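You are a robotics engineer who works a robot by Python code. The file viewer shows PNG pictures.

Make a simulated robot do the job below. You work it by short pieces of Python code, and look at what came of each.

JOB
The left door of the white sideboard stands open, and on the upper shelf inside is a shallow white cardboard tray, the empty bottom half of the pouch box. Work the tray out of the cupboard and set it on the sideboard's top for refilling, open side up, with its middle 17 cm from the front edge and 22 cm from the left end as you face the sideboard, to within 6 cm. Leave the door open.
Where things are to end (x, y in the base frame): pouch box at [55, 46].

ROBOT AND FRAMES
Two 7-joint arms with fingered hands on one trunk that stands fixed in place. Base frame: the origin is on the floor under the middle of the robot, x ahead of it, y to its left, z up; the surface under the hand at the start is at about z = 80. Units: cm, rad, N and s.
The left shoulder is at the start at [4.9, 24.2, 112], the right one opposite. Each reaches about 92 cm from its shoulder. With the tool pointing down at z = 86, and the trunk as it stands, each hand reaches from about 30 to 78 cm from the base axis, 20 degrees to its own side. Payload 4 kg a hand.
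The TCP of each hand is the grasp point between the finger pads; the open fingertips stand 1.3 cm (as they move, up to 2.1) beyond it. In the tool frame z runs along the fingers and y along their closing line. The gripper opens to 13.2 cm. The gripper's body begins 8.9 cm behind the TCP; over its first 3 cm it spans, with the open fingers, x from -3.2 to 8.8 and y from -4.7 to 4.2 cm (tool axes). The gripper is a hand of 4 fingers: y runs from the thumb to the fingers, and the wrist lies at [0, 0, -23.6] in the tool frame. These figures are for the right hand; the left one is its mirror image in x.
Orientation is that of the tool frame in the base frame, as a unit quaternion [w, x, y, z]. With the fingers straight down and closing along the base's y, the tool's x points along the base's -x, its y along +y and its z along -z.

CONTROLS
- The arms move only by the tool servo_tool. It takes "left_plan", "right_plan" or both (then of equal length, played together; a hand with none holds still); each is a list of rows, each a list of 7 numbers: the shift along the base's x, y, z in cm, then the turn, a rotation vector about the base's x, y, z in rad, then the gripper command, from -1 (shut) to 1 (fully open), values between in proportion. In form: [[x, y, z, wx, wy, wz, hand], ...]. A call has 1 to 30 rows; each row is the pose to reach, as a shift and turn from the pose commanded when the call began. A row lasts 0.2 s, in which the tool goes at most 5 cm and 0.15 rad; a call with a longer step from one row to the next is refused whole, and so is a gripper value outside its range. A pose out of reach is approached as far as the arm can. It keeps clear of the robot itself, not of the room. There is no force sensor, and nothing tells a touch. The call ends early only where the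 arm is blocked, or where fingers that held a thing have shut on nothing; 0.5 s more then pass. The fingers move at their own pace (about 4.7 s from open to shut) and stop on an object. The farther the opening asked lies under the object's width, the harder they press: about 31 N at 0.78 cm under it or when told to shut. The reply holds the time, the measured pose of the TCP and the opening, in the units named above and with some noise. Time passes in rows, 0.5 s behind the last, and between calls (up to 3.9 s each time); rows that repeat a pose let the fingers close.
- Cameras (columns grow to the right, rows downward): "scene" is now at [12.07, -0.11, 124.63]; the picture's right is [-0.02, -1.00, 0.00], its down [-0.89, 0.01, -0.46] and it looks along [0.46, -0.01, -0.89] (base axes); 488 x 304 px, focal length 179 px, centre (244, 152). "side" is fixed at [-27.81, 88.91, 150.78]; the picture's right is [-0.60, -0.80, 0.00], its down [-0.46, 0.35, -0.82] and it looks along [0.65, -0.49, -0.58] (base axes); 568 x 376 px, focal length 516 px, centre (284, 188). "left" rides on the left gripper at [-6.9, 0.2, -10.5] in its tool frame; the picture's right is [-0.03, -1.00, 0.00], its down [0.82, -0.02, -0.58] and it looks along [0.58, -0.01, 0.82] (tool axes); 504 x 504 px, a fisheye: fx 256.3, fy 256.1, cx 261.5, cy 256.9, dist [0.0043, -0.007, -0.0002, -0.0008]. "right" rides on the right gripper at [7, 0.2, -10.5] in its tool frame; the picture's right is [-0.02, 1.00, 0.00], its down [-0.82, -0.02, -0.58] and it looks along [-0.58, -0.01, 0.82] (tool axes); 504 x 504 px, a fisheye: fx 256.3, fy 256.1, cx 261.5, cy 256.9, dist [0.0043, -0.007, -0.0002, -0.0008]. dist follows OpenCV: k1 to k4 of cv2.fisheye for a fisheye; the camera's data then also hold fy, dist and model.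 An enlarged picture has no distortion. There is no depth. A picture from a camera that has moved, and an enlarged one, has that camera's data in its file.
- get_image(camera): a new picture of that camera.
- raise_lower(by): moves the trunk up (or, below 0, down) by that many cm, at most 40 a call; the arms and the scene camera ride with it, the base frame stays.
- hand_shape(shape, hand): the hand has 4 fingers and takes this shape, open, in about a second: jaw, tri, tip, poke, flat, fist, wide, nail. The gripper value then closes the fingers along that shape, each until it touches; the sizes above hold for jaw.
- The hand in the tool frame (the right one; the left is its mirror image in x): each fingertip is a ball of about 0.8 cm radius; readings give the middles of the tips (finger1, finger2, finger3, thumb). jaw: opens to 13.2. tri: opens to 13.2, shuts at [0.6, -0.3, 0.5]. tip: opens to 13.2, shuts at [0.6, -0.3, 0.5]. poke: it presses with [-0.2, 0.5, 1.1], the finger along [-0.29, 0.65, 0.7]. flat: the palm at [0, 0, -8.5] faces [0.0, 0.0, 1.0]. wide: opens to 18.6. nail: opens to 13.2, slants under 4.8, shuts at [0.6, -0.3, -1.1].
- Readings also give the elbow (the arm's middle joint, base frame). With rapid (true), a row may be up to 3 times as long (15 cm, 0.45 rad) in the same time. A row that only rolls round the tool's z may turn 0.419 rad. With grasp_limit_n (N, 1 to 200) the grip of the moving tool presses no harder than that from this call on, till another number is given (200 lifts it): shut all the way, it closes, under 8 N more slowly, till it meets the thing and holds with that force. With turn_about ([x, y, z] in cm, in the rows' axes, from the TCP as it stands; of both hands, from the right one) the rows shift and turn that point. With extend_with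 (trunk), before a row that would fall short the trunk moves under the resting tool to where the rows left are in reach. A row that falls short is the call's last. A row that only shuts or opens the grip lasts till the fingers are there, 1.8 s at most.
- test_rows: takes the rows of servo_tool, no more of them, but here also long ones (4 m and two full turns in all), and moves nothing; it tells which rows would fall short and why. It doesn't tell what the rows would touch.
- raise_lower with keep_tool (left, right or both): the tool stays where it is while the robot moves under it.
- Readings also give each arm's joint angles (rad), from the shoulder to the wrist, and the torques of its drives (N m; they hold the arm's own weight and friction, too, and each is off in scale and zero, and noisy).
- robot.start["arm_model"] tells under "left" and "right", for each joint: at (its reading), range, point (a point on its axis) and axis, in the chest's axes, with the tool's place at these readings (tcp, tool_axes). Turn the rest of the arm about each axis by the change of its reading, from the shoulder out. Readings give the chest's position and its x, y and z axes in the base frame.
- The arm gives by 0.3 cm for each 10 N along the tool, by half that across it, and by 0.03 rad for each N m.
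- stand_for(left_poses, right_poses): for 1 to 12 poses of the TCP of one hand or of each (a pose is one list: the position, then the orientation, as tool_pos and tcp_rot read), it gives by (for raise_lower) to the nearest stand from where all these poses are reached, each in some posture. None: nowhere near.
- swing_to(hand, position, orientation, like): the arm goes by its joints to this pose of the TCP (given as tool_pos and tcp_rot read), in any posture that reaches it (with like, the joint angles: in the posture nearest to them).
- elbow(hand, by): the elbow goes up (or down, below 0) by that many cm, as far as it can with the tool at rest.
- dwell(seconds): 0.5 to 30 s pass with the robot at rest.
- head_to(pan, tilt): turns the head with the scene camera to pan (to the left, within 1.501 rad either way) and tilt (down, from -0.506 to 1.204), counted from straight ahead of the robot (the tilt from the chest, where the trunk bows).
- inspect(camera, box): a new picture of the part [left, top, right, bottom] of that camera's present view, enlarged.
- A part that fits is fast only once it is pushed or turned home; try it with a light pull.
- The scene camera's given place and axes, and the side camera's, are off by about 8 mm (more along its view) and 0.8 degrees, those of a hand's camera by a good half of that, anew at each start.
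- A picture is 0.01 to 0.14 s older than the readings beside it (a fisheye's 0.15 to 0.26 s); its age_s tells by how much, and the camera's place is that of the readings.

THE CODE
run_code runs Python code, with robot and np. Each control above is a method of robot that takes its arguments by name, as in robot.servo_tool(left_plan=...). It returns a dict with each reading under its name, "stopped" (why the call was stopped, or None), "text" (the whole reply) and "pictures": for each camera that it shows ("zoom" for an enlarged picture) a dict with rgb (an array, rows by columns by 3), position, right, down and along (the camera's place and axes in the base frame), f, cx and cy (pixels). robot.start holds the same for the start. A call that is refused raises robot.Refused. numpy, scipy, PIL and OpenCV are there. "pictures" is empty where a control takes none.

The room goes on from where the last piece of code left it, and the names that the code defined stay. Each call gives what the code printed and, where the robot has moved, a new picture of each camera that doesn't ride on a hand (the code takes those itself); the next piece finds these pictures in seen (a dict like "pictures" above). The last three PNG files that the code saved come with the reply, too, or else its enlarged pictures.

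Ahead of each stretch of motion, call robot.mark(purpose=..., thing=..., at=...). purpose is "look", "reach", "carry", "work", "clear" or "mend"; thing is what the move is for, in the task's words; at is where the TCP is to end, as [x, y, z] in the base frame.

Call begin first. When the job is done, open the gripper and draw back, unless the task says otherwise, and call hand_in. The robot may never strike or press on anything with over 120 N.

Request:
begin()

```text
The code runs in /workdir/runs/start0.
t: 0.0
left_tool_pos: [43.16, 48.84, 107.56]
left_tcp_rot: [-0.001, 0.0, 1.0, 0.0]
left_gripper_width: 13.19
left_shape: jaw
left_fingertips: [[-1.82, 7.36, 0.52], [1.8, 7.37, 0.49], [1.77, -7.42, 0.48], [-1.79, -7.38, 0.51]]
left_joint angles: [2.135, 1.332, -1.548, 1.705, -1.391, 2.011, -1.155]
left_joint torques: [10.77, -5.92, 7.93, -0.6, 0.03, -0.02, 0.09]
left_elbow: [14.97, 57.88, 117.01]
right_tool_pos: [53.61, 8.88, 105.37]
right_tcp_rot: [0.0, 0.001, 1.0, -0.001]
right_gripper_width: 13.21
right_shape: jaw
right_fingertips: [[1.78, 7.4, 0.5], [-1.73, 7.36, 0.52], [-1.77, -7.42, 0.5], [1.82, -7.43, 0.49]]
right_joint angles: [1.754, -0.112, -1.103, 1.093, 1.414, -2.011, -0.386]
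right_joint torques: [20.52, 0.0, 5.56, 0.34, 0.02, -0.09, 0.04]
right_elbow: [39.7, -17.41, 115.83]
trunk travel left (down, up): [-34.8, 40.8]
chest position: [3.04, 0.09, 112.11]
chest axes: [[0.9936, 0.0, -0.1129], [0.0, 1.0, -0.0001], [0.1129, 0.0001, 0.9936]]
head pan, tilt: [-0.016, 1.089]
at 0 s; pictures: scene, side
```

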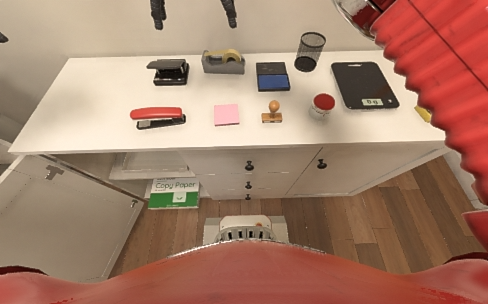

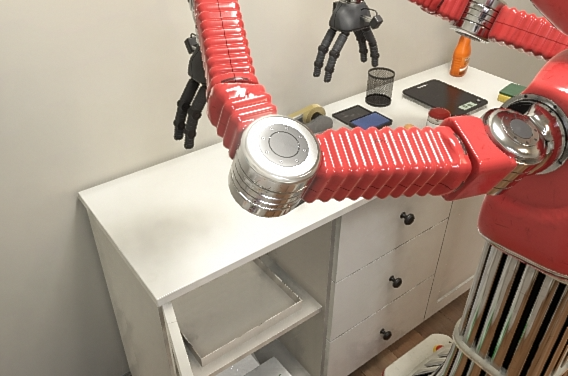

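```python
import numpy as np, cv2
from PIL import Image
print(robot.start.keys())
print(robot.start['arm_model'])
for k,v in robot.start['pictures'].items():
    print(k,{a:b for a,b in v.items() if a!='rgb'})
r=robot.inspect(camera='side',box=[140,220,376,376]); z1=r['pictures']['zoom']; Image.fromarray(z1['rgb']).save('a.png'); print(r['text'])
r=robot.inspect(camera='scene',box=[80,130,220,230]); z2=r['pictures']['zoom']; Image.fromarray(z2['rgb']).save('b.png'); print(r['text'])
r=robot.get_image(camera='left'); l0=r['pictures']['left']; Image.fromarray(l0['rgb']).save('c.png'); print(r['text'])
for z in (z1,z2,l0): print(z['rgb'].shape,{a:b for a,b in z.items() if a!='rgb'})
```

```text
dict_keys(['stopped', 'text', 't', 'left_tool_pos', 'left_tcp_rot', 'left_gripper_width', 'left_shape', 'left_fingertips', 'left_joint angles', 'left_joint torques', 'left_elbow', 'right_tool_pos', 'right_tcp_rot', 'right_gripper_width', 'right_shape', 'right_fingertips', 'right_joint angles', 'right_joint torques', 'right_elbow', 'trunk travel left (down, up)', 'chest position', 'chest axes', 'head pan, tilt', 'pictures', 'arm_model'])
{'left': {'at': [2.13436, 1.33238, -1.54828, 1.70519, -1.39103, 2.01097, -1.15611], 'range': [[-1.15192, 2.96706], [-0.40143, 2.56563], [-2.56563, 2.56563], [0.03491, 2.51327], [-2.86234, 2.86234], [-2.00713, 2.00713], [-3.00197, 3.00197]], 'point': [[1.88, 17.03, 0.14], [1.88, 24.23, 0.14], [4.0, 34.54, 1.48], [11.43, 57.86, 6.28], [20.46, 56.93, 12.28], [37.66, 48.84, 23.76], [38.28, 48.84, 18.29]], 'axis': [[0.0, -1.0, -0.0001], [-0.535, -0.0001, 0.8449], [-0.1995, -0.9717, -0.1264], [0.5533, -0.0053, -0.8329], [-0.7747, 0.3643, -0.5169], [0.4001, 0.9153, 0.0454], [-0.1129, 0.0001, 0.9936]], 'slides': [False, False, False, False, False, False, False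], 'tcp': [40.33, 48.84, 0.27], 'tool_axes': [[-0.9936, -0.0003, -0.1129], [-0.0003, 1.0, -0.0001], [0.1129, -0.0001, -0.9936]]}, 'right': {'at': [1.75388, -0.11135, -1.10305, 1.09258, 1.41424, -2.01062, -0.38572], 'range': [[-1.15192, 2.96706], [-0.40143, 2.56563], [-2.56563, 2.56563], [0.03491, 2.51327], [-2.86234, 2.86234], [-2.00713, 2.00713], [-3.00197, 3.00197]], 'point': [[1.88, -17.05, 0.14], [1.88, -24.25, 0.14], [12.24, -23.07, 2.07], [35.87, -17.58, 7.88], [41.83, -9.78, 12.59], [48.27, 8.83, 22.83], [48.88, 8.83, 17.37]], 'axis': [[0.0, -1.0, -0.0001], [0.183, 0.0001, -0.9831], [0.977, 0.1111, 0.1819], [-0.1141, -0.4482, 0.8866], [0.2899, 0.8386, 0.4612], [0.9208, -0.3758, 0.1044], [0.1126, -0.0001, -0.9936]], 'slides': [False, False, False, False, False, False, False], 'tcp': [50.93, 8.83, -0.65], 'tool_axes': [[-0.9936, -0.0005, -0.1126], [-0.0005, 1.0, -0.0002], [0.1126, -0.0001, -0.9936]]}}
scene {'position': array([ 1.2070e+01, -1.1000e-01,  1.2463e+02]), 'right': array([-1.620e-02, -9.999e-01,  1.000e-04]), 'down': array([-0.8862,  0.0143, -0.4631]), 'along': array([ 0.463 , -0.0076, -0.8863]), 'f': 178.7, 'cx': 244.0, 'cy': 152.0, 'age_s': 0.049}
right {'position': array([ 46.72,   9.08, 115.96]), 'right': array([ 0.0245,  0.9997, -0.0011]), 'down': array([ 0.8163, -0.0193,  0.5773]), 'along': array([ 0.5771, -0.0151, -0.8166]), 'f': 256.3, 'cx': 261.5, 'cy': 256.9, 'fy': 256.1, 'dist': array([ 0.0043, -0.007 , -0.0002, -0.0008]), 'model': 'fisheye', 'age_s': 0.169}
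left {'position': array([ 50.12,  49.02, 118.21]), 'right': array([ 2.540e-02, -9.997e-01,  2.000e-04]), 'down': array([-0.816 , -0.0206,  0.5776]), 'along': array([-0.5774, -0.0149, -0.8163]), 'f': 256.3, 'cx': 261.5, 'cy': 256.9, 'fy': 256.1, 'dist': array([ 0.0043, -0.007 , -0.0002, -0.0008]), 'model': 'fisheye', 'age_s': 0.245}
side {'position': array([-27.81,  88.91, 150.78]), 'right': array([-0.5966, -0.8025,  0.    ]), 'down': array([-0.4643,  0.3452, -0.8157]), 'along': array([ 0.6546, -0.4867, -0.5785]), 'f': 516.5, 'cx': 284.0, 'cy': 188.0, 'age_s': 0.048}
2.41 times; it has an f, cx and cy of its own
3.04 times; it has an f, cx and cy of its own
taken
(376, 568, 3) {'position': array([-27.81,  88.91, 150.78]), 'right': array([-0.5966, -0.8025,  0.    ]), 'down': array([-0.4643,  0.3452, -0.8157]), 'along': array([ 0.6546, -0.4867, -0.5785]), 'f': 1243.2, 'cx': 346.6, 'cy': -76.5, 'age_s': 0.048}
(304, 488, 3) {'position': array([ 1.2070e+01, -1.1000e-01,  1.2463e+02]), 'right': array([-1.620e-02, -9.999e-01,  1.000e-04]), 'down': array([-0.8862,  0.0143, -0.4631]), 'along': array([ 0.463 , -0.0076, -0.8863]), 'f': 543.2, 'cx': 529.8, 'cy': 66.9, 'age_s': 0.049}
(504, 504, 3) {'position': array([ 50.12,  49.02, 118.21]), 'right': array([ 2.540e-02, -9.997e-01,  2.000e-04]), 'down': array([-0.816 , -0.0206,  0.5776]), 'along': array([-0.5774, -0.0149, -0.8163]), 'f': 256.3, 'cx': 261.5, 'cy': 256.9, 'fy': 256.1, 'dist': array([ 0.0043, -0.007 , -0.0002, -0.0008]), 'model': 'fisheye', 'age_s': 0.245}
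at 0 s; pictures: a.png, b.png, c.png
```

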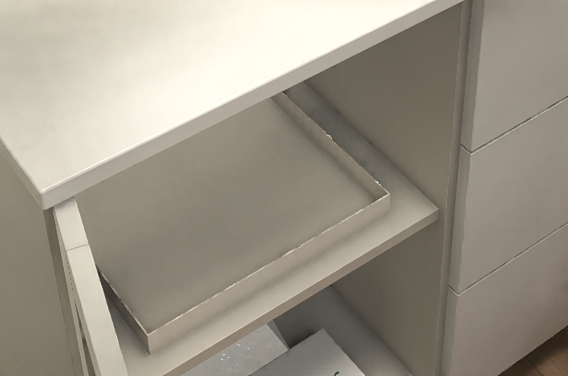

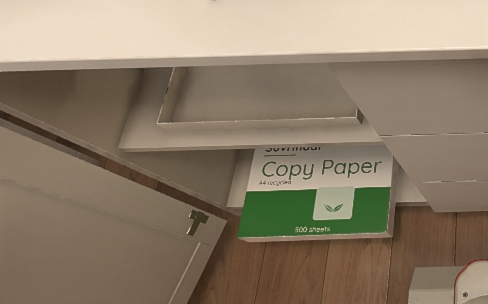

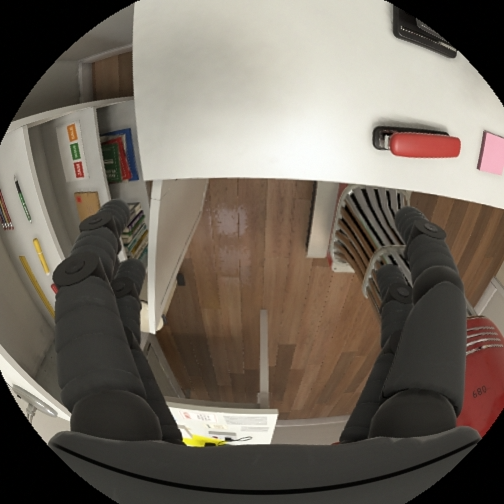

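```python
from scipy.spatial.transform import Rotation as Rot
def ray(p,u,v):
    if p.get('model')=='fisheye':
        K=np.array([[p['f'],0,p['cx']],[0,p['fy'],p['cy']],[0,0,1]])
        xd=(u-p['cx'])/p['f']; yd=(v-p['cy'])/p['fy']; td=np.hypot(xd,yd); th=td
        k=p['dist']
        for _ in range(20): th=td/(1+k[0]*th**2+k[1]*th**4+k[2]*th**6+k[3]*th**8)
        s=np.sin(th)/max(td,1e-9)
        d=p['right']*xd*s+p['down']*yd*s+p['along']*np.cos(th)
    else:
        d=p['right']*(u-p['cx'])/p['f']+p['down']*(v-p['cy'])/p['f']+p['along']
    return np.array(p['position']),d/np.linalg.norm(d)
def onp(p,u,v,ax,val):
    o,d=ray(p,u,v); return o+d*(val-o[ax])/d[ax]
def onz(p,u,v,z): return onp(p,u,v,2,z)
def tri(*obs):
    A=np.zeros((3,3));b=np.zeros(3);rs=[]
    for p,u,v in obs:
        o,d=ray(p,u,v);M=np.eye(3)-np.outer(d,d);A+=M;b+=M@o;rs.append((o,M))
    x=np.linalg.solve(A,b); return x.round(2),[round(float(np.linalg.norm(M@(x-o))),2) for o,M in rs]
def proj(p,X):
    d=np.array(X,float)-p['position']; x,y,z=d@p['right'],d@p['down'],d@p['along']
    if p.get('model')=='fisheye':
        r=np.hypot(x,y);th=np.arctan2(r,z);k=p['dist'];td=th*(1+k[0]*th**2+k[1]*th**4+k[2]*th**6+k[3]*th**8)
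        return np.array([p['cx']+p['f']*td*x/r,p['cy']+p['fy']*td*y/r])
    return np.array([p['cx']+p['f']*x/z,p['cy']+p['f']*y/z])
def save(p,name,s=2):
    im=Image.fromarray(p['rgb']); im.resize((int(im.width*s),int(im.height*s)),Image.LANCZOS).save(name)
def zoom(cam,box,name=None,s=2):
    z=robot.inspect(camera=cam,box=box)['pictures']['zoom']
    if name: save(z,name,s)
    return z
np.set_printoptions(suppress=True,precision=3)
S=robot.start['pictures']
print('tray FL top',tri((z1,148,334),(z2,157,123)))
print('tray FR top',tri((z1,389,194),(z2,357,118)))
print('tray FR bot',tri((z1,389,209),(z2,362,124)))
print('tray FL bot',tri((z1,150,354),(z2,164,129)))
print('top corner',tri((z1,43,193),(S['scene'],8,151),(l0,143,179)))
print('top back corner',tri((S['side'],78,192),(S['scene'],69,58)))
save(z1,'a.png');save(z2,'b.png'); save(S['scene'],'c.png',2.5)
```

```text
tray FL top (array([45.55, 58.34, 45.07]), [0.87, 0.87])
tray FR top (array([46.17, 27.15, 44.44]), [0.88, 0.88])
tray FR bot (array([46.17, 27.06, 41.89]), [0.9, 0.9])
tray FL bot (array([45.34, 58.63, 42.53]), [0.68, 0.68])
top corner (array([37.98, 68.5 , 78.98]), [0.53, 0.61, 0.17])
top back corner (array([80.08, 68.94, 79.09]), [0.6, 0.6])
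at 0 s; pictures: a.png, b.png, c.png
```

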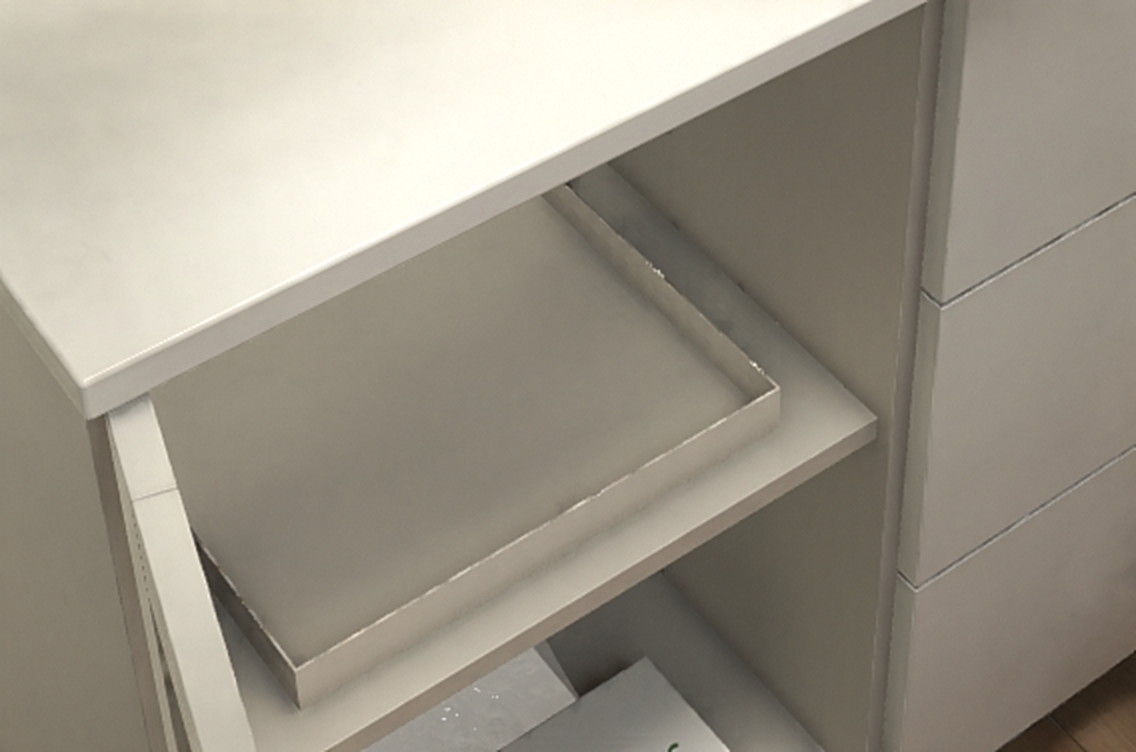

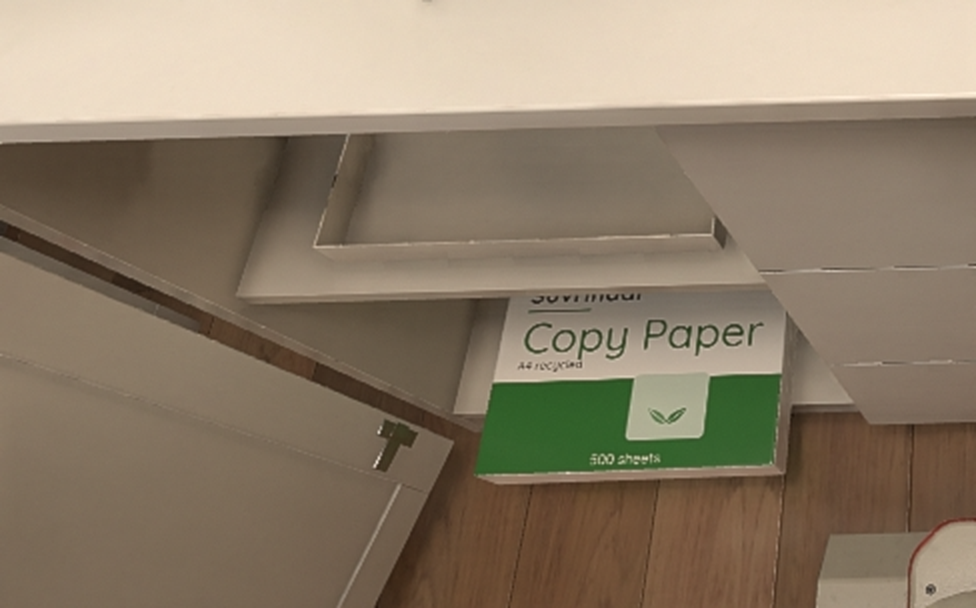

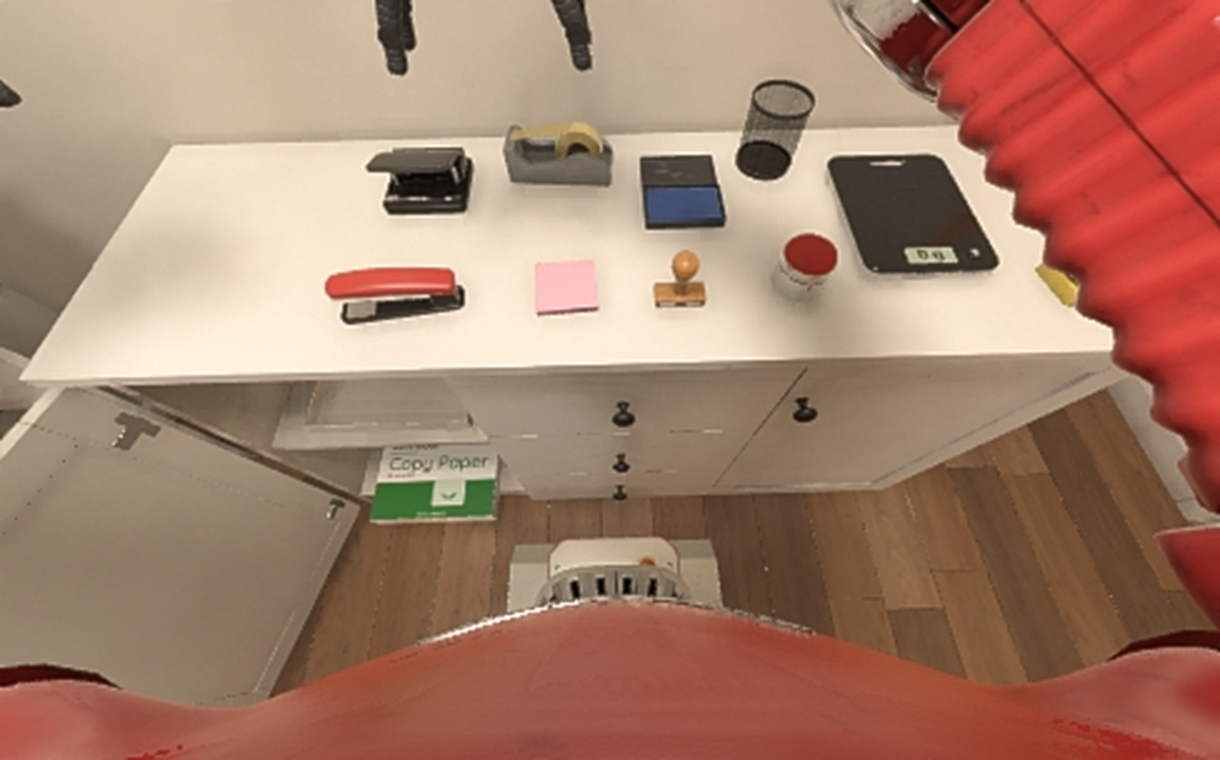

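```python
print('right wall far',onz(z1,283,92,44.5),onz(z1,389,194,44.5),onz(z1,148,334,44.5),onz(z1,98,270,44.5))
print('shelf R front',onz(z1,438,209,42),onz(z1,165,375,42),onz(z1,305,82,42))
print('scene: shelf L front',onz(z2,118,148,42),onz(z2,381,142,42),onz(z2,144,69,42))
print('scene tray',onz(z2,157,123,44.5),onz(z2,357,118,44.5),onz(z2,174,67,44.5))
sc=S['scene'];sd=S['side']
for n,u,v in [('stapler L',342,323),('stapler R',465,306),('punch L',385,213),('punch R',468,212),('corner',21,379),('edge',1100,351),('back',173,145)]:
    print(n,onz(sc,u/2.5,v/2.5,80))
print('stapler tip',onz(sc,326/2.5,286/2.5,85), onz(sc,367/2.5,166/2.5,88))
print('left cam', onz(l0,143,179,80),onz(l0,373,137,80),onz(l0,393,36,80),onz(l0,300,179,80),onz(l0,135,10,80))
print('door', onz(l0,152,180,78),onz(l0,162,180,78),onz(l0,149,332,78),onz(l0,156,332,78))
print('door side', onz(z1,54,206,78),onz(z1,75,198,78),onz(z1,128,375,78))
a=zoom('left',[60,150,300,390],'a.png',1.8)
b=zoom('side',[160,240,330,376],'b.png')
c=robot.get_image(camera='right')['pictures']['right'];save(c,'c.png')
```

```text
right wall far [68.157 27.39  44.5  ] [47.154 27.199 44.5  ] [46.976 58.259 44.5  ] [57.189 58.575 44.5  ]
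shelf R front [43.796 22.658 42.   ] [43.462 58.554 42.   ] [70.271 22.632 42.   ]
scene: shelf L front [41.729 64.969 42.   ] [42.059 23.216 42.   ] [55.897 65.258 42.   ]
scene tray [44.887 58.226 44.5  ] [45.227 26.761 44.5  ] [54.867 58.406 44.5  ]
stapler L [43.672 31.741 80.   ]
stapler R [45.974 17.23  80.   ]
punch L [62.281 30.591 80.   ]
punch R [62.291 18.993 80.   ]
corner [36.585 65.956 80.   ]
edge [ 38.279 -57.726  80.   ]
back [77.683 66.749 80.   ]
stapler tip [45.212 31.287 85.   ] [61.477 29.073 88.   ]
left cam [38.283 68.181 80.   ] [46.041 31.814 80.   ] [63.325 30.033 80.   ] [38.058 42.727 80.   ] [66.951 67.976 80.   ]
door [37.366 67.47  78.   ] [37.257 65.587 78.   ] [-4.422 78.58  78.   ] [-4.078 76.334 78.   ]
door side [37.886 68.007 78.   ] [37.661 66.349 78.   ] [21.352 70.587 78.   ]
at 0 s; pictures: a.png, b.png, c.png
```

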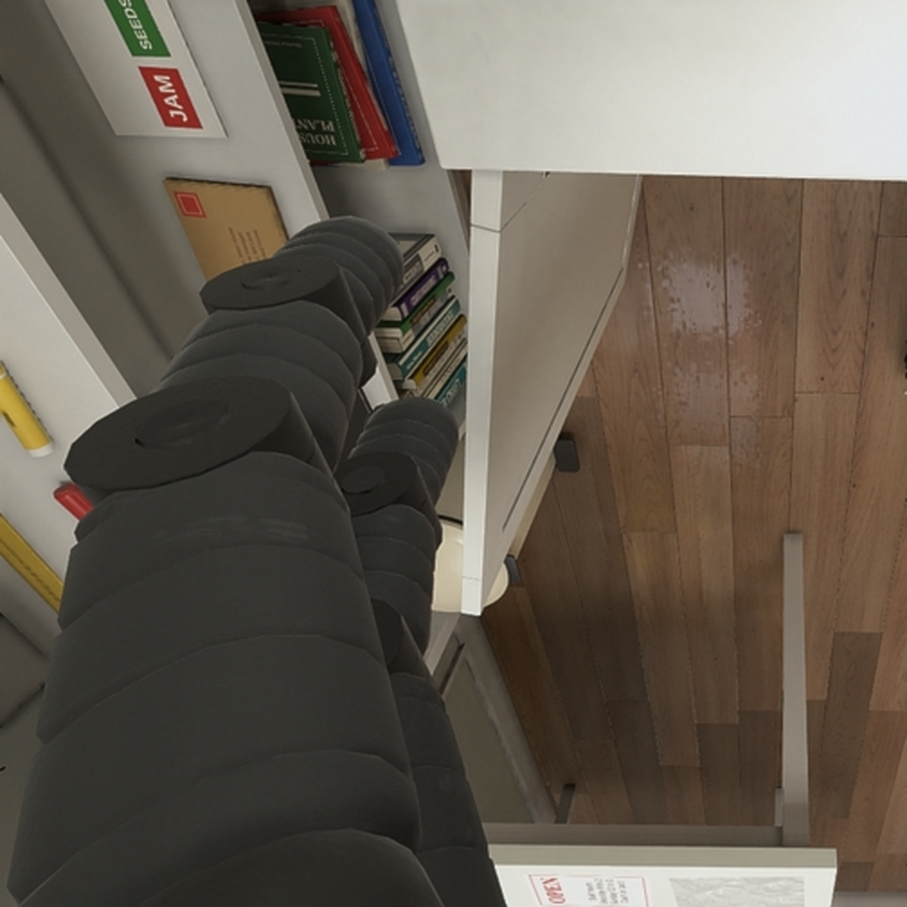

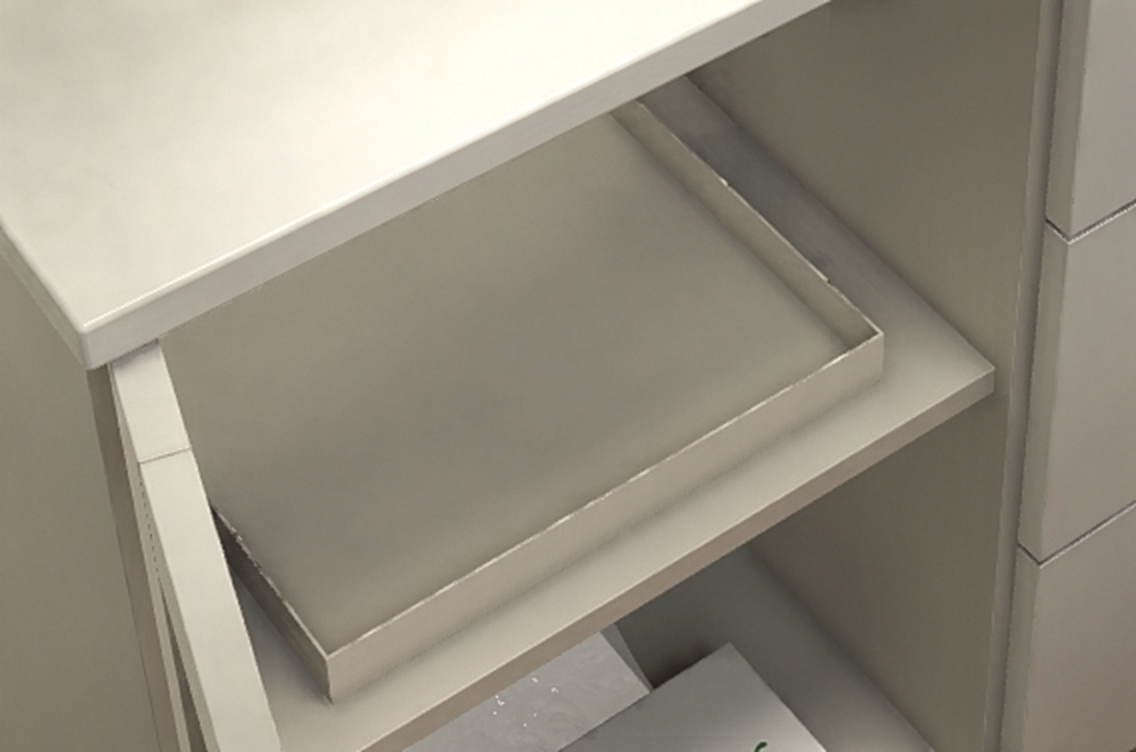

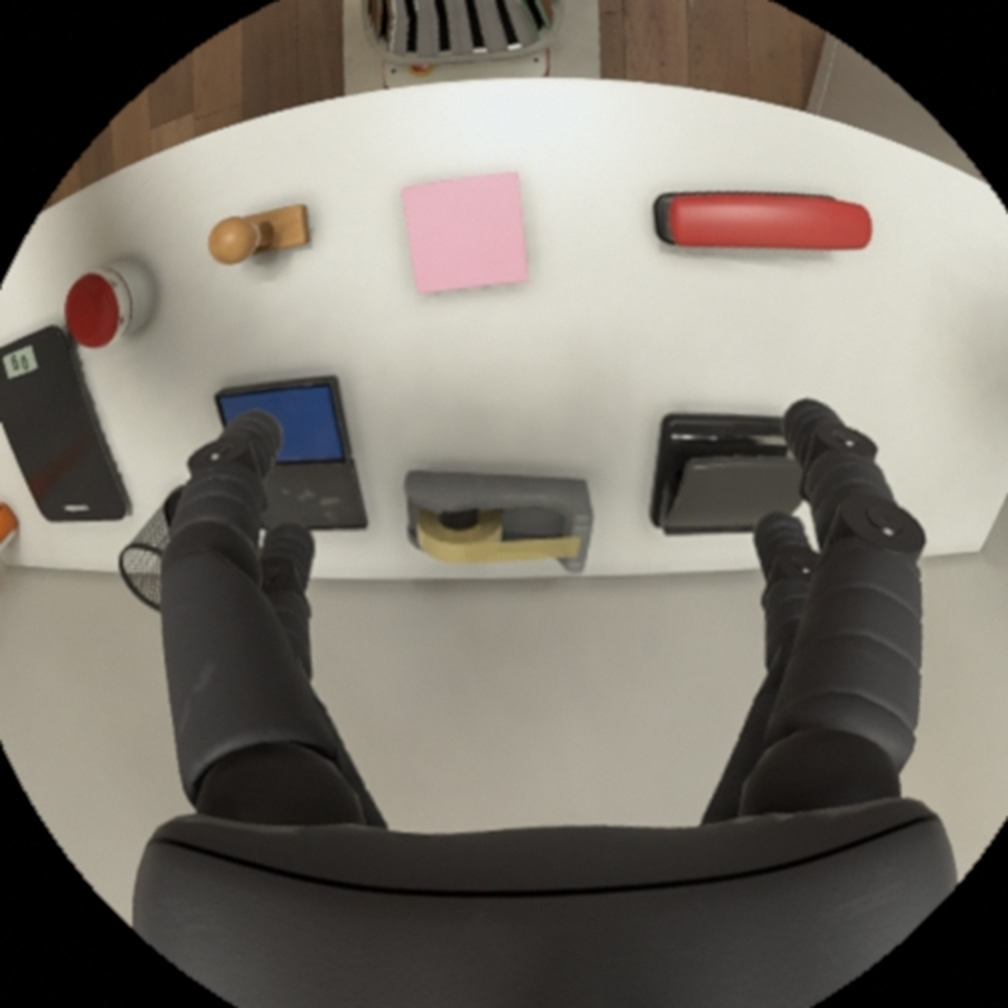

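```python
AM=robot.start['arm_model']['left']
last=robot.start
def fk(q,rd=None):
    rd=rd or last
    C=np.array(rd['chest axes']).T; c0=np.array(rd['chest position'])
    R=np.eye(3);t=np.zeros(3);pts=[];axs=[]
    for i in range(7):
        p=np.array(AM['point'][i]);a=np.array(AM['axis'][i]);a=a/np.linalg.norm(a)
        pts.append(R@p+t);axs.append(R@a)
        Ri=Rot.from_rotvec(a*(q[i]-AM['at'][i])).as_matrix()
        t=t+R@(p-Ri@p);R=R@Ri
    tcp=R@np.array(AM['tcp'])+t; T=R@np.array(AM['tool_axes']).T
    return C@tcp+c0,C@T,np.array(pts)@C.T+c0,np.array(axs)@C.T
print(fk(robot.start['left_joint angles']))
def q2R(q): return Rot.from_quat([q[1],q[2],q[3],q[0]])
def R2q(R): x=R.as_quat(); return [x[3],x[0],x[1],x[2]]
R0=q2R([0,0,1,0])
def ori(tilt,yaw=90): # tilt: fingers forward
    return Rot.from_euler('y',-tilt,degrees=True)*Rot.from_euler('z',yaw,degrees=True)*R0
print(ori(15).as_matrix())
cmdP=np.array([43.16,48.84,107.56]);cmdR=R0
def rows(poses):
    return [list(map(float,np.r_[np.array(p)-cmdP,(R*cmdR.inv()).as_rotvec(),g])) for p,R,g in poses]
r=robot.test_rows(left_plan=rows([([27,47,92],ori(5,45),0),([25,45,70],ori(12,90),0),([28,44,54],ori(15),0),([46,43,49],ori(15),0),([46,43,44],ori(12),0)]))
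print(r)
print('stapler',tri((c,871/2,228/2),(sc,326/2.5,286/2.5),(l0,391,144)), tri((c,871/2,228/2),(l0,391,144)))
```

```text
(array([ 43.156,  48.92 , 107.858]), array([[-1.   , -0.001,  0.001],
       [-0.001,  1.   , -0.   ],
       [-0.001, -0.   , -1.   ]]), array([[  4.924,  17.12 , 112.035],
       [  4.924,  24.32 , 112.034],
       [  7.184,  34.629, 113.129],
       [ 15.114,  57.946, 117.066],
       [ 24.759,  57.015, 122.017],
       [ 43.134,  48.922, 131.499],
       [ 43.138,  48.922, 125.994]]), array([[-0.   , -1.   ,  0.   ],
       [-0.437, -0.   ,  0.9  ],
       [-0.213, -0.972, -0.103],
       [ 0.457, -0.005, -0.89 ],
       [-0.828,  0.364, -0.427],
       [ 0.403,  0.915,  0.   ],
       [-0.001,  0.   ,  1.   ]]))
[[-0.    -0.966  0.259]
 [-1.     0.     0.   ]
 [-0.    -0.259 -0.966]]
{'stopped': None, 'text': 'every row is in reach\nleft fingertips at the last pose, as now bent (base frame): [[38.8, 44.8, 42.1], [38.8, 41.2, 42.1], [53.3, 41.2, 45.2], [53.3, 44.8, 45.2]]', 'every row is in reach': '', 'left fingertips at the last pose, as now bent (base frame)': [[38.8, 44.8, 42.1], [38.8, 41.2, 42.1], [53.3, 41.2, 45.2], [53.3, 44.8, 45.2]], 'pictures': {}}
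stapler (array([45.87, 31.53, 85.04]), [0.41, 0.53, 0.37]) (array([46.1 , 31.51, 85.67]), [0.03, 0.03])
at 0 s; pictures: scene, side
```

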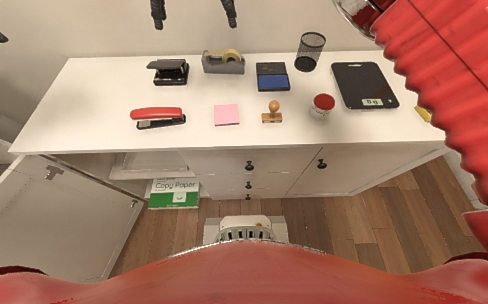

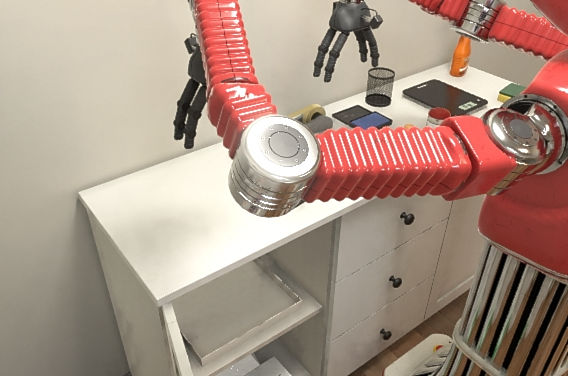

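```python
from scipy.optimize import least_squares
from scipy.interpolate import PchipInterpolator, CubicSpline
RG=np.array(AM['range'])
def ik(P,R,q0,w=0.3,elb=None,we=0.05):
    Rm=R.as_matrix()
    def f(q):
        p,T,pts,_=fk(q)
        e=[p-P,30*Rot.from_matrix(T@Rm.T).as_rotvec(),w*(q-q0)]
        if elb is not None: e.append(we*(pts[3]-elb))
        return np.concatenate(e)
    s=least_squares(f,np.clip(q0,RG[:,0]+1e-4,RG[:,1]-1e-4),bounds=(RG[:,0],RG[:,1]))
    return s.x,np.linalg.norm(s.fun[:6])
def dbox(p,lo,hi): return np.linalg.norm(np.maximum(0,np.maximum(np.array(lo)-p,p-np.array(hi))),axis=-1)
def ddoor(p):
    a=np.array([38,65.4]);b=np.array([-4.2,76.3]);t=np.clip((p[:,:2]-a)@(b-a)/((b-a)@(b-a)),0,1)
    return np.hypot(np.linalg.norm(p[:,:2]-(a+t[:,None]*(b-a)),axis=1),np.maximum(0,p[:,2]-78))
def clear(q):
    p,T,pts,_=fk(q);s=np.linspace(0,1,15)[:,None]
    L=np.vstack([pts[1]+s*(pts[3]-pts[1]),pts[3]+s*(pts[5]-pts[3]),pts[5]+s*(p-pts[5])])
    return dbox(L,[38,-70,77.8],[80,68,80]).min(),ddoor(L).min(),dbox(L,[38,-70,0],[80,23,80]).min()
def spline(W,n,ease=True):
    W=np.array(W,float)
    d=np.r_[0,np.cumsum(np.sqrt((np.diff(W[:,:3],axis=0)**2).sum(1)+(0.45*np.diff(W[:,3]))**2+(0.45*np.diff(W[:,4]))**2))]
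    f=PchipInterpolator(d,W)
    v=np.minimum(1,np.minimum(np.arange(1,n+1),np.arange(n,0,-1))/3.0) if ease else np.ones(n)
    X=f(np.cumsum(v)/v.sum()*d[-1])
    return [(x[:3],ori(x[3],x[4]),float(np.clip(x[5],-1,1))) for x in X]
def sim(poses,q=None,every=2):
    q=np.array(last['left_joint angles']) if q is None else q
    for i,(P,R,g) in enumerate(poses):
        q,e=ik(P,R,q); pts=fk(q)[2]
        if i%every==every-1: print(P.round(1),'q',q.round(2),'e%.2f'%e,'elb',pts[3].round(0),'wr',pts[5].round(0),np.round(clear(q),1))
    return q
A=spline([[*cmdP,0,0,1],[30,47.5,95,6,30,0.6],[24,45,75,12,65,0.2],[27,43.5,58,16,85,-0.1],[35,43,51,16,90,-0.2]],28)
q=sim(A)
B=spline([[35,43,51,16,90,-0.2],[44,43,48,14,90,-0.2],[46,43,44,12,90,-0.2]],8)
q2=sim(B,q)
for tilt in (0,5,10,15,20):
    for elb in ([15,25,70],[15,45,80]):
        qq,e=ik(np.array([46,43,44]),ori(tilt),q2,w=0.01,elb=np.array(elb)); print(tilt,qq.round(2),round(e,2),fk(qq)[2][3].round(1),np.round(clear(qq),1))
```

```text
[ 40.9  48.7 106.1] q [ 2.13  1.41 -1.55  1.82 -1.39  1.98 -1.06] e0.00 elb [ 13.  59. 116.] wr [ 41.  49. 130.] [26.1 32.8 36.7]
[ 36.8  48.4 103. ] q [ 2.12  1.56 -1.56  2.01 -1.39  1.93 -0.88] e0.00 elb [  8.  60. 113.] wr [ 36.  48. 127.] [23.  30.3 34.3]
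[33.2 48.  99.6] q [ 2.1   1.71 -1.59  2.17 -1.42  1.86 -0.74] e0.00 elb [  3.  60. 111.] wr [ 32.  48. 123.] [20.2 28.1 32.1]
[30.5 47.6 95.9] q [ 2.07  1.84 -1.63  2.29 -1.49  1.78 -0.61] e0.00 elb [ -1.  59. 109.] wr [ 28.  48. 119.] [17.6 26.2 30.2]
[28.4 47.1 91.8] q [ 2.03  1.95 -1.71  2.39 -1.58  1.67 -0.49] e0.00 elb [ -4.  58. 108.] wr [ 25.  47. 115.] [15.2 24.4 28.5]
[26.5 46.5 87.4] q [ 1.99  2.05 -1.83  2.46 -1.71  1.55 -0.37] e0.00 elb [ -8.  57. 107.] wr [ 23.  47. 111.] [13.6 23.1 27.2]
[25.  45.9 82.6] q [ 1.95  2.12 -1.99  2.5  -1.87  1.41 -0.23] e0.00 elb [-10.  56. 107.] wr [ 21.  46. 106.] [13.2 22.6 26.4]
[24.1 45.3 77.6] q [ 1.95  2.15 -2.18  2.48 -2.05  1.28 -0.09] e0.00 elb [-11.  55. 106.] wr [ 20.  45. 101.] [13.9 22.9 26.3]
[24.1 44.8 72.6] q [ 2.01  2.15 -2.41  2.43 -2.22  1.15  0.07] e0.00 elb [-11.  55. 104.] wr [19. 45. 96.] [14.7 23.5 25.8]
[24.7 44.2 67. ] q [ 1.88  1.93 -2.57  2.32 -2.43  0.87  0.46] e0.01 elb [ -5.  58. 107.] wr [19. 44. 90.] [15.5 23.8 25.1]
[25.9 43.8 61.5] q [ 1.6   1.59 -2.57  2.18 -2.76  0.64  1.1 ] e0.01 elb [  6.  60. 109.] wr [20. 44. 84.] [16.1 24.  24.1]
[27.6 43.4 56.8] q [ 0.97  1.43 -2.    2.04 -2.86  0.6   1.33] e0.05 elb [ 10.  59. 106.] wr [21. 43. 80.] [15.7 23.8 22.9]
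[32.1 43.1 52.8] q [ 0.97  1.28 -1.98  1.85 -2.79  0.55  1.37] e0.00 elb [ 14.  57. 103.] wr [26. 43. 76.] [12.5 22.  21. ]
[35. 43. 51.] q [ 0.99  1.19 -1.98  1.74 -2.71  0.52  1.35] e0.00 elb [ 16.  56. 101.] wr [28. 43. 74.] [10.4 21.3 20.2]
[37.8 43.  50.8] q [ 1.05  1.14 -2.01  1.67 -2.6   0.5   1.27] e0.00 elb [ 18.  55. 101.] wr [31. 43. 74.] [ 7.9 20.9 20. ]
[42.3 43.  49.2] q [ 1.12  1.02 -2.07  1.49 -2.38  0.45  1.13] e0.00 elb [ 22.  53. 100.] wr [36. 43. 72.] [ 4.2 20.3 20. ]
[45.1 43.  46.4] q [ 1.13  0.88 -2.14  1.29 -2.14  0.37  0.96] e0.00 elb [25. 50. 98.] wr [40. 43. 69.] [ 2.5 20.3 20. ]
[46. 43. 44.] q [ 1.1   0.79 -2.17  1.14 -1.93  0.32  0.81] e0.00 elb [26. 48. 96.] wr [41. 43. 67.] [ 2.2 20.7 20. ]
0 [ 0.38  0.3   0.07  0.95 -2.86  1.26 -0.24] 0.03 [16.8 34.9 80.3] [ 6.1 23.7 17.1]
0 [ 0.43  0.54 -0.47  0.95 -2.45  1.14  0.01] 0.02 [17.3 41.5 83.5] [ 5.  22.8 19.6]
5 [ 0.31  0.28  0.13  1.04 -2.86  1.21 -0.27] 0.02 [14.6 34.4 79.4] [ 7.3 23.2 17.5]
5 [ 0.36  0.57 -0.45  1.04 -2.45  1.05  0.05] 0.01 [15.2 42.4 83.3] [ 6.2 22.5 19.9]
10 [ 0.25  0.25  0.19  1.11 -2.86  1.14 -0.31] 0.02 [12.6 33.6 78.7] [ 8.4 22.7 17.9]
10 [ 0.3   0.6  -0.45  1.11 -2.46  0.96  0.09] 0.0 [13.2 43.3 83.2] [ 7.3 22.4 20. ]
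15 [ 0.2   0.21  0.27  1.17 -2.86  1.07 -0.37] 0.03 [10.9 32.4 78. ] [ 9.6 22.5 18.1]
15 [ 0.25  0.63 -0.46  1.17 -2.47  0.85  0.13] 0.01 [11.6 44.1 83.3] [ 8.5 22.3 20. ]
20 [ 0.17  0.14  0.37  1.21 -2.86  1.   -0.48] 0.03 [ 9.8 30.5 77.4] [10.8 22.4 18.3]
20 [ 0.2   0.66 -0.48  1.21 -2.49  0.74  0.18] 0.02 [10.2 44.9 83.6] [ 9.9 22.4 20. ]
at 0 s; pictures: none, as the robot has not moved
```

```python
a=zoom('side',[150,0,450,230],'a.png')
pts=fk(last['left_joint angles'])[2]
for s in (0,0.3,0.5,0.7): 
    X=pts[3]+s*(pts[5]-pts[3]); print(proj(a,X)*2, (X-a['position'])@a['along']/a['f']/2)
```

```text
[495.122 530.579] 0.03710990193143785
[424.777 324.99 ] 0.03966524824518312
[382.709 202.041] 0.04136881245434662
[343.968  88.817] 0.04307237666351013
at 0 s; pictures: a.png
```

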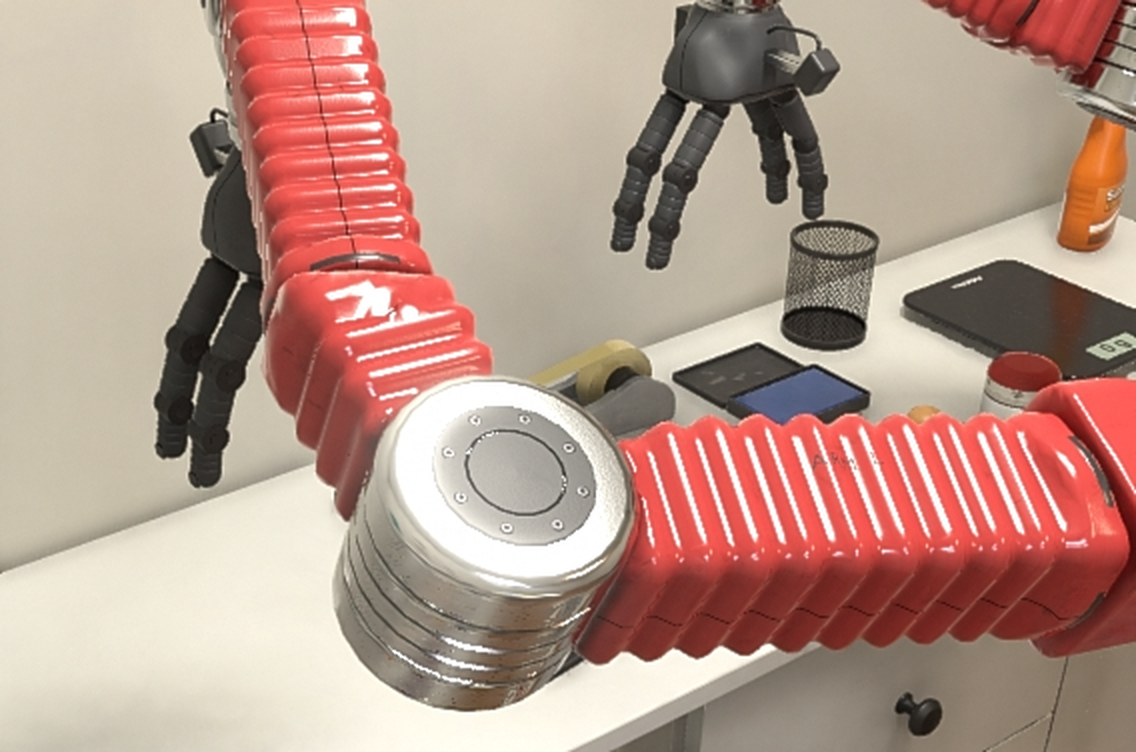

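```python
q0=np.array(last['left_joint angles'])
qg,e=ik(np.array([46,43,44]),ori(13),q2,w=0.01,elb=np.array([15,36,76]))
print(qg,fk(qg)[2][3],clear(qg))
for Pp in ([33,43,52],[25,43,54]):
    qp,e=ik(np.array(Pp),ori(15),qg); print('pre',qp,e,fk(qp)[2][3])
    qm,e=ik(np.array([27,47,97]),ori(5,30),q0)
    for qs in (q0,qm):
        print('from',qs)
        for s in np.linspace(0,1,11):
            qq=qs+(qp-qs)*s;p,T,pts,_=fk(qq);print(p.round(1),T[:,2].round(2),pts[3].round(0),np.round(clear(qq),1))
```

```text
[ 0.208  0.283  0.142  1.149 -2.804  1.08  -0.274] [11.211 34.612 78.653] (np.float64(9.033726668681833), np.float64(22.55979702104829), np.float64(18.51285509997528))
pre [-0.256  0.271  0.309  1.803 -2.725  1.264 -0.237] 0.0037705581613406585 [-4.497 34.703 79.428]
from [ 2.135  1.332 -1.548  1.705 -1.391  2.011 -1.155]
[ 43.2  48.9 107.9] [ 0. -0. -1.] [ 15.  58. 117.] [27.9 34.5 38.1]
[ 48.3  45.7 105.1] [ 0.07  0.06 -1.  ] [ 19.  57. 116.] [25.1 35.1 33.8]
[ 52.8  41.5 101.3] [ 0.13  0.06 -0.99] [ 23.  55. 113.] [21.3 36.5 28.1]
[56.1 36.8 96.5] [ 0.2   0.01 -0.98] [ 26.  53. 108.] [16.5 33.8 21.6]
[58.3 32.5 91.4] [ 0.25 -0.08 -0.97] [ 27.  51. 103.] [11.4 29.8 14.8]
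[59.1 29.2 85.8] [ 0.29 -0.17 -0.94] [26. 48. 96.] [ 5.8 26.8  8.5]
[58.7 27.7 79.9] [ 0.33 -0.24 -0.91] [23. 46. 90.] [ 0.  25.7  4.7]
[56.7 28.4 73.3] [ 0.36 -0.27 -0.89] [18. 43. 85.] [ 0.  27.3  5.4]
[52.4 31.4 66. ] [ 0.38 -0.24 -0.9 ] [11. 41. 81.] [ 0.  28.6  8.4]
[44.8 36.5 58.5] [ 0.35 -0.14 -0.93] [ 4. 38. 79.] [ 0.7 25.7 13.5]
[33. 43. 52.] [ 0.26 -0.   -0.97] [-4. 35. 79.] [11.5 22.9 20.6]
from [ 2.114  1.911 -1.593  2.369 -1.43   1.862 -0.567]
[27. 47. 97.] [ 0.09 -0.   -1.  ] [ -3.  59. 108.] [20.2 28.  31.4]
[32.8 48.1 98.7] [ 0.15  0.14 -0.98] [  2.  60. 112.] [19.4 27.4 31.7]
[39.3 46.5 99. ] [ 0.25  0.2  -0.95] [  7.  60. 113.] [19.  28.3 30.3]
[45.5 42.9 97.8] [ 0.34  0.18 -0.92] [ 13.  59. 111.] [17.8 30.9 26.7]
[50.6 38.4 95.2] [ 0.42  0.09 -0.91] [ 17.  57. 107.] [15.2 32.1 21.6]
[54.2 34.2 91.5] [ 0.47 -0.02 -0.88] [ 20.  55. 102.] [11.5 27.8 16. ]
[56.2 31.7 86.6] [ 0.49 -0.12 -0.86] [19. 52. 95.] [ 6.6 24.6 10.9]
[56.3 31.5 80.1] [ 0.5  -0.17 -0.85] [17. 48. 88.] [ 0.1 24.4  8.5]
[53.4 33.8 71.6] [ 0.48 -0.16 -0.86] [11. 44. 83.] [ 0.  27.9 10.8]
[46.2 38.  61.7] [ 0.41 -0.1  -0.91] [ 4. 40. 80.] [ 0.  25.5 15. ]
[33. 43. 52.] [ 0.26 -0.   -0.97] [-4. 35. 79.] [11.5 22.9 20.6]
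pre [-0.483  0.218  0.41   1.991 -2.669  1.244 -0.286] 0.0046372223958293275 [-11.952  33.195  82.098]
from [ 2.135  1.332 -1.548  1.705 -1.391  2.011 -1.155]
[ 43.2  48.9 107.9] [ 0. -0. -1.] [ 15.  58. 117.] [27.9 34.5 38.1]
[ 48.1  44.8 104.4] [ 0.05  0.06 -1.  ] [ 19.  57. 116.] [24.4 35.  32.8]
[52.1 39.7 99.8] [ 0.11  0.05 -0.99] [ 23.  55. 112.] [19.8 36.5 25.9]
[54.7 34.1 94.4] [ 0.17 -0.03 -0.99] [ 26.  53. 107.] [14.4 32.6 18.2]
[55.8 29.  88.9] [ 0.21 -0.14 -0.97] [ 26.  50. 100.] [ 8.9 28.5 10.8]
[55.7 25.3 83.5] [ 0.25 -0.26 -0.94] [24. 48. 94.] [ 3.5 25.8  4.1]
[54.4 23.7 77.9] [ 0.29 -0.34 -0.89] [20. 45. 88.] [ 0.  25.9  0.7]
[51.7 24.8 71.8] [ 0.34 -0.37 -0.87] [14. 42. 83.] [ 0.  28.7  1.8]
[46.6 28.8 65.2] [ 0.37 -0.32 -0.87] [ 6. 39. 80.] [ 0.  29.9  5.8]
[38.  35.1 58.6] [ 0.36 -0.19 -0.91] [-3. 36. 80.] [ 7.  27.2 12.1]
[25. 43. 54.] [ 0.26 -0.   -0.97] [-12.  33.  82.] [18.7 24.9 23.9]
from [ 2.114  1.911 -1.593  2.369 -1.43   1.862 -0.567]
[27. 47. 97.] [ 0.09 -0.   -1.  ] [ -3.  59. 108.] [20.2 28.  31.4]
[32.5 47.4 98.3] [ 0.14  0.14 -0.98] [  2.  60. 112.] [19.1 27.6 31. ]
[38.6 44.9 97.9] [ 0.23  0.19 -0.96] [  8.  60. 113.] [17.9 28.6 28.3]
[44.2 40.3 95.9] [ 0.31  0.14 -0.94] [ 13.  59. 111.] [15.9 31.4 23.5]
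[48.3 34.8 92.7] [ 0.38  0.03 -0.93] [ 17.  57. 106.] [12.7 31.  17.3]
[50.8 30.  88.8] [ 0.42 -0.11 -0.9 ] [19. 54. 99.] [ 8.8 26.4 11.2]
[51.9 27.1 84.2] [ 0.45 -0.23 -0.87] [17. 51. 92.] [ 4.2 23.8  5.9]
[51.3 27.3 78.3] [ 0.47 -0.28 -0.84] [13. 47. 86.] [ 0.  25.1  4.3]
[47.8 30.5 70.6] [ 0.47 -0.25 -0.85] [ 6. 43. 82.] [ 0.  30.   7.5]
[39.5 36.2 61.8] [ 0.42 -0.15 -0.9 ] [-3. 38. 80.] [ 5.4 27.1 13.2]
[25. 43. 54.] [ 0.26 -0.   -0.97] [-12.  33.  82.] [18.7 24.9 23.9]
at 0 s; pictures: none, as the robot has not moved
```

```python
def show(r):
    print(r['stopped'])
    for k in ('t','left_tool_pos','left_tcp_rot','left_gripper_width','left_fingertips','left_joint angles','left_joint torques','left_elbow','chest position','right_tool_pos'): print(k,r.get(k))
def go(poses,**kw):
    global cmdP,cmdR,last
    r=robot.servo_tool(left_plan=rows(poses),**kw); last=r
    cmdP=np.array(poses[-1][0],float);cmdR=poses[-1][1]
    show(r)
    print('err',np.array(r['left_tool_pos'])-cmdP,(q2R(r['left_tcp_rot'])*cmdR.inv()).as_rotvec())
    print([l for l in r['text'].split('\n') if not l.startswith(('left_','right_','t:','chest','head','trunk'))])
    return r
A=spline([[*cmdP,0,0,1],[31,48,97,4,28,0.7],[26.5,47,82,9,58,0.35]],13)
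print(robot.test_rows(left_plan=rows(A))['text'])
sim(A,every=13)
robot.mark(purpose='reach',thing='pouch box tray',at=[46,43,44])
r=go(A)
```

```text
every row is in reach
left fingertips at the last pose, as now bent (base frame): [[21.3, 52.5, 80.8], [19.4, 49.4, 80.5], [31.8, 41.6, 82.5], [33.7, 44.6, 82.8]]
[26.5 47.  82. ] q [ 1.95  2.06 -2.    2.43 -1.86  1.4  -0.16] e0.00 elb [ -8.  57. 107.] wr [ 23.  47. 105.] [11.7 21.1 26.7]
None
t 3.8
left_tool_pos [26.5, 46.96, 82.06]
left_tcp_rot [0.069, -0.483, 0.872, -0.038]
left_gripper_width 9.11
left_fingertips [[-1.73, 5.31, 0.53], [1.82, 5.3, 0.64], [1.81, -5.38, 0.6], [-1.77, -5.29, 0.58]]
left_joint angles [1.944, 2.065, -1.99, 2.428, -1.852, 1.396, -0.162]
left_joint torques [0.02, -3.28, 7.16, 2.29, -0.01, -0.08, 0.04]
left_elbow [-8.85, 56.65, 107.26]
chest position [2.82, 0.02, 112.19]
right_tool_pos [53.6, 8.9, 105.37]
err [ 0.   -0.04  0.06] [ 0.    -0.001 -0.001]
["left joints allow a turn about the tool's z of: [2.793, -3.316]"]
at 4 s; pictures: scene, side
```

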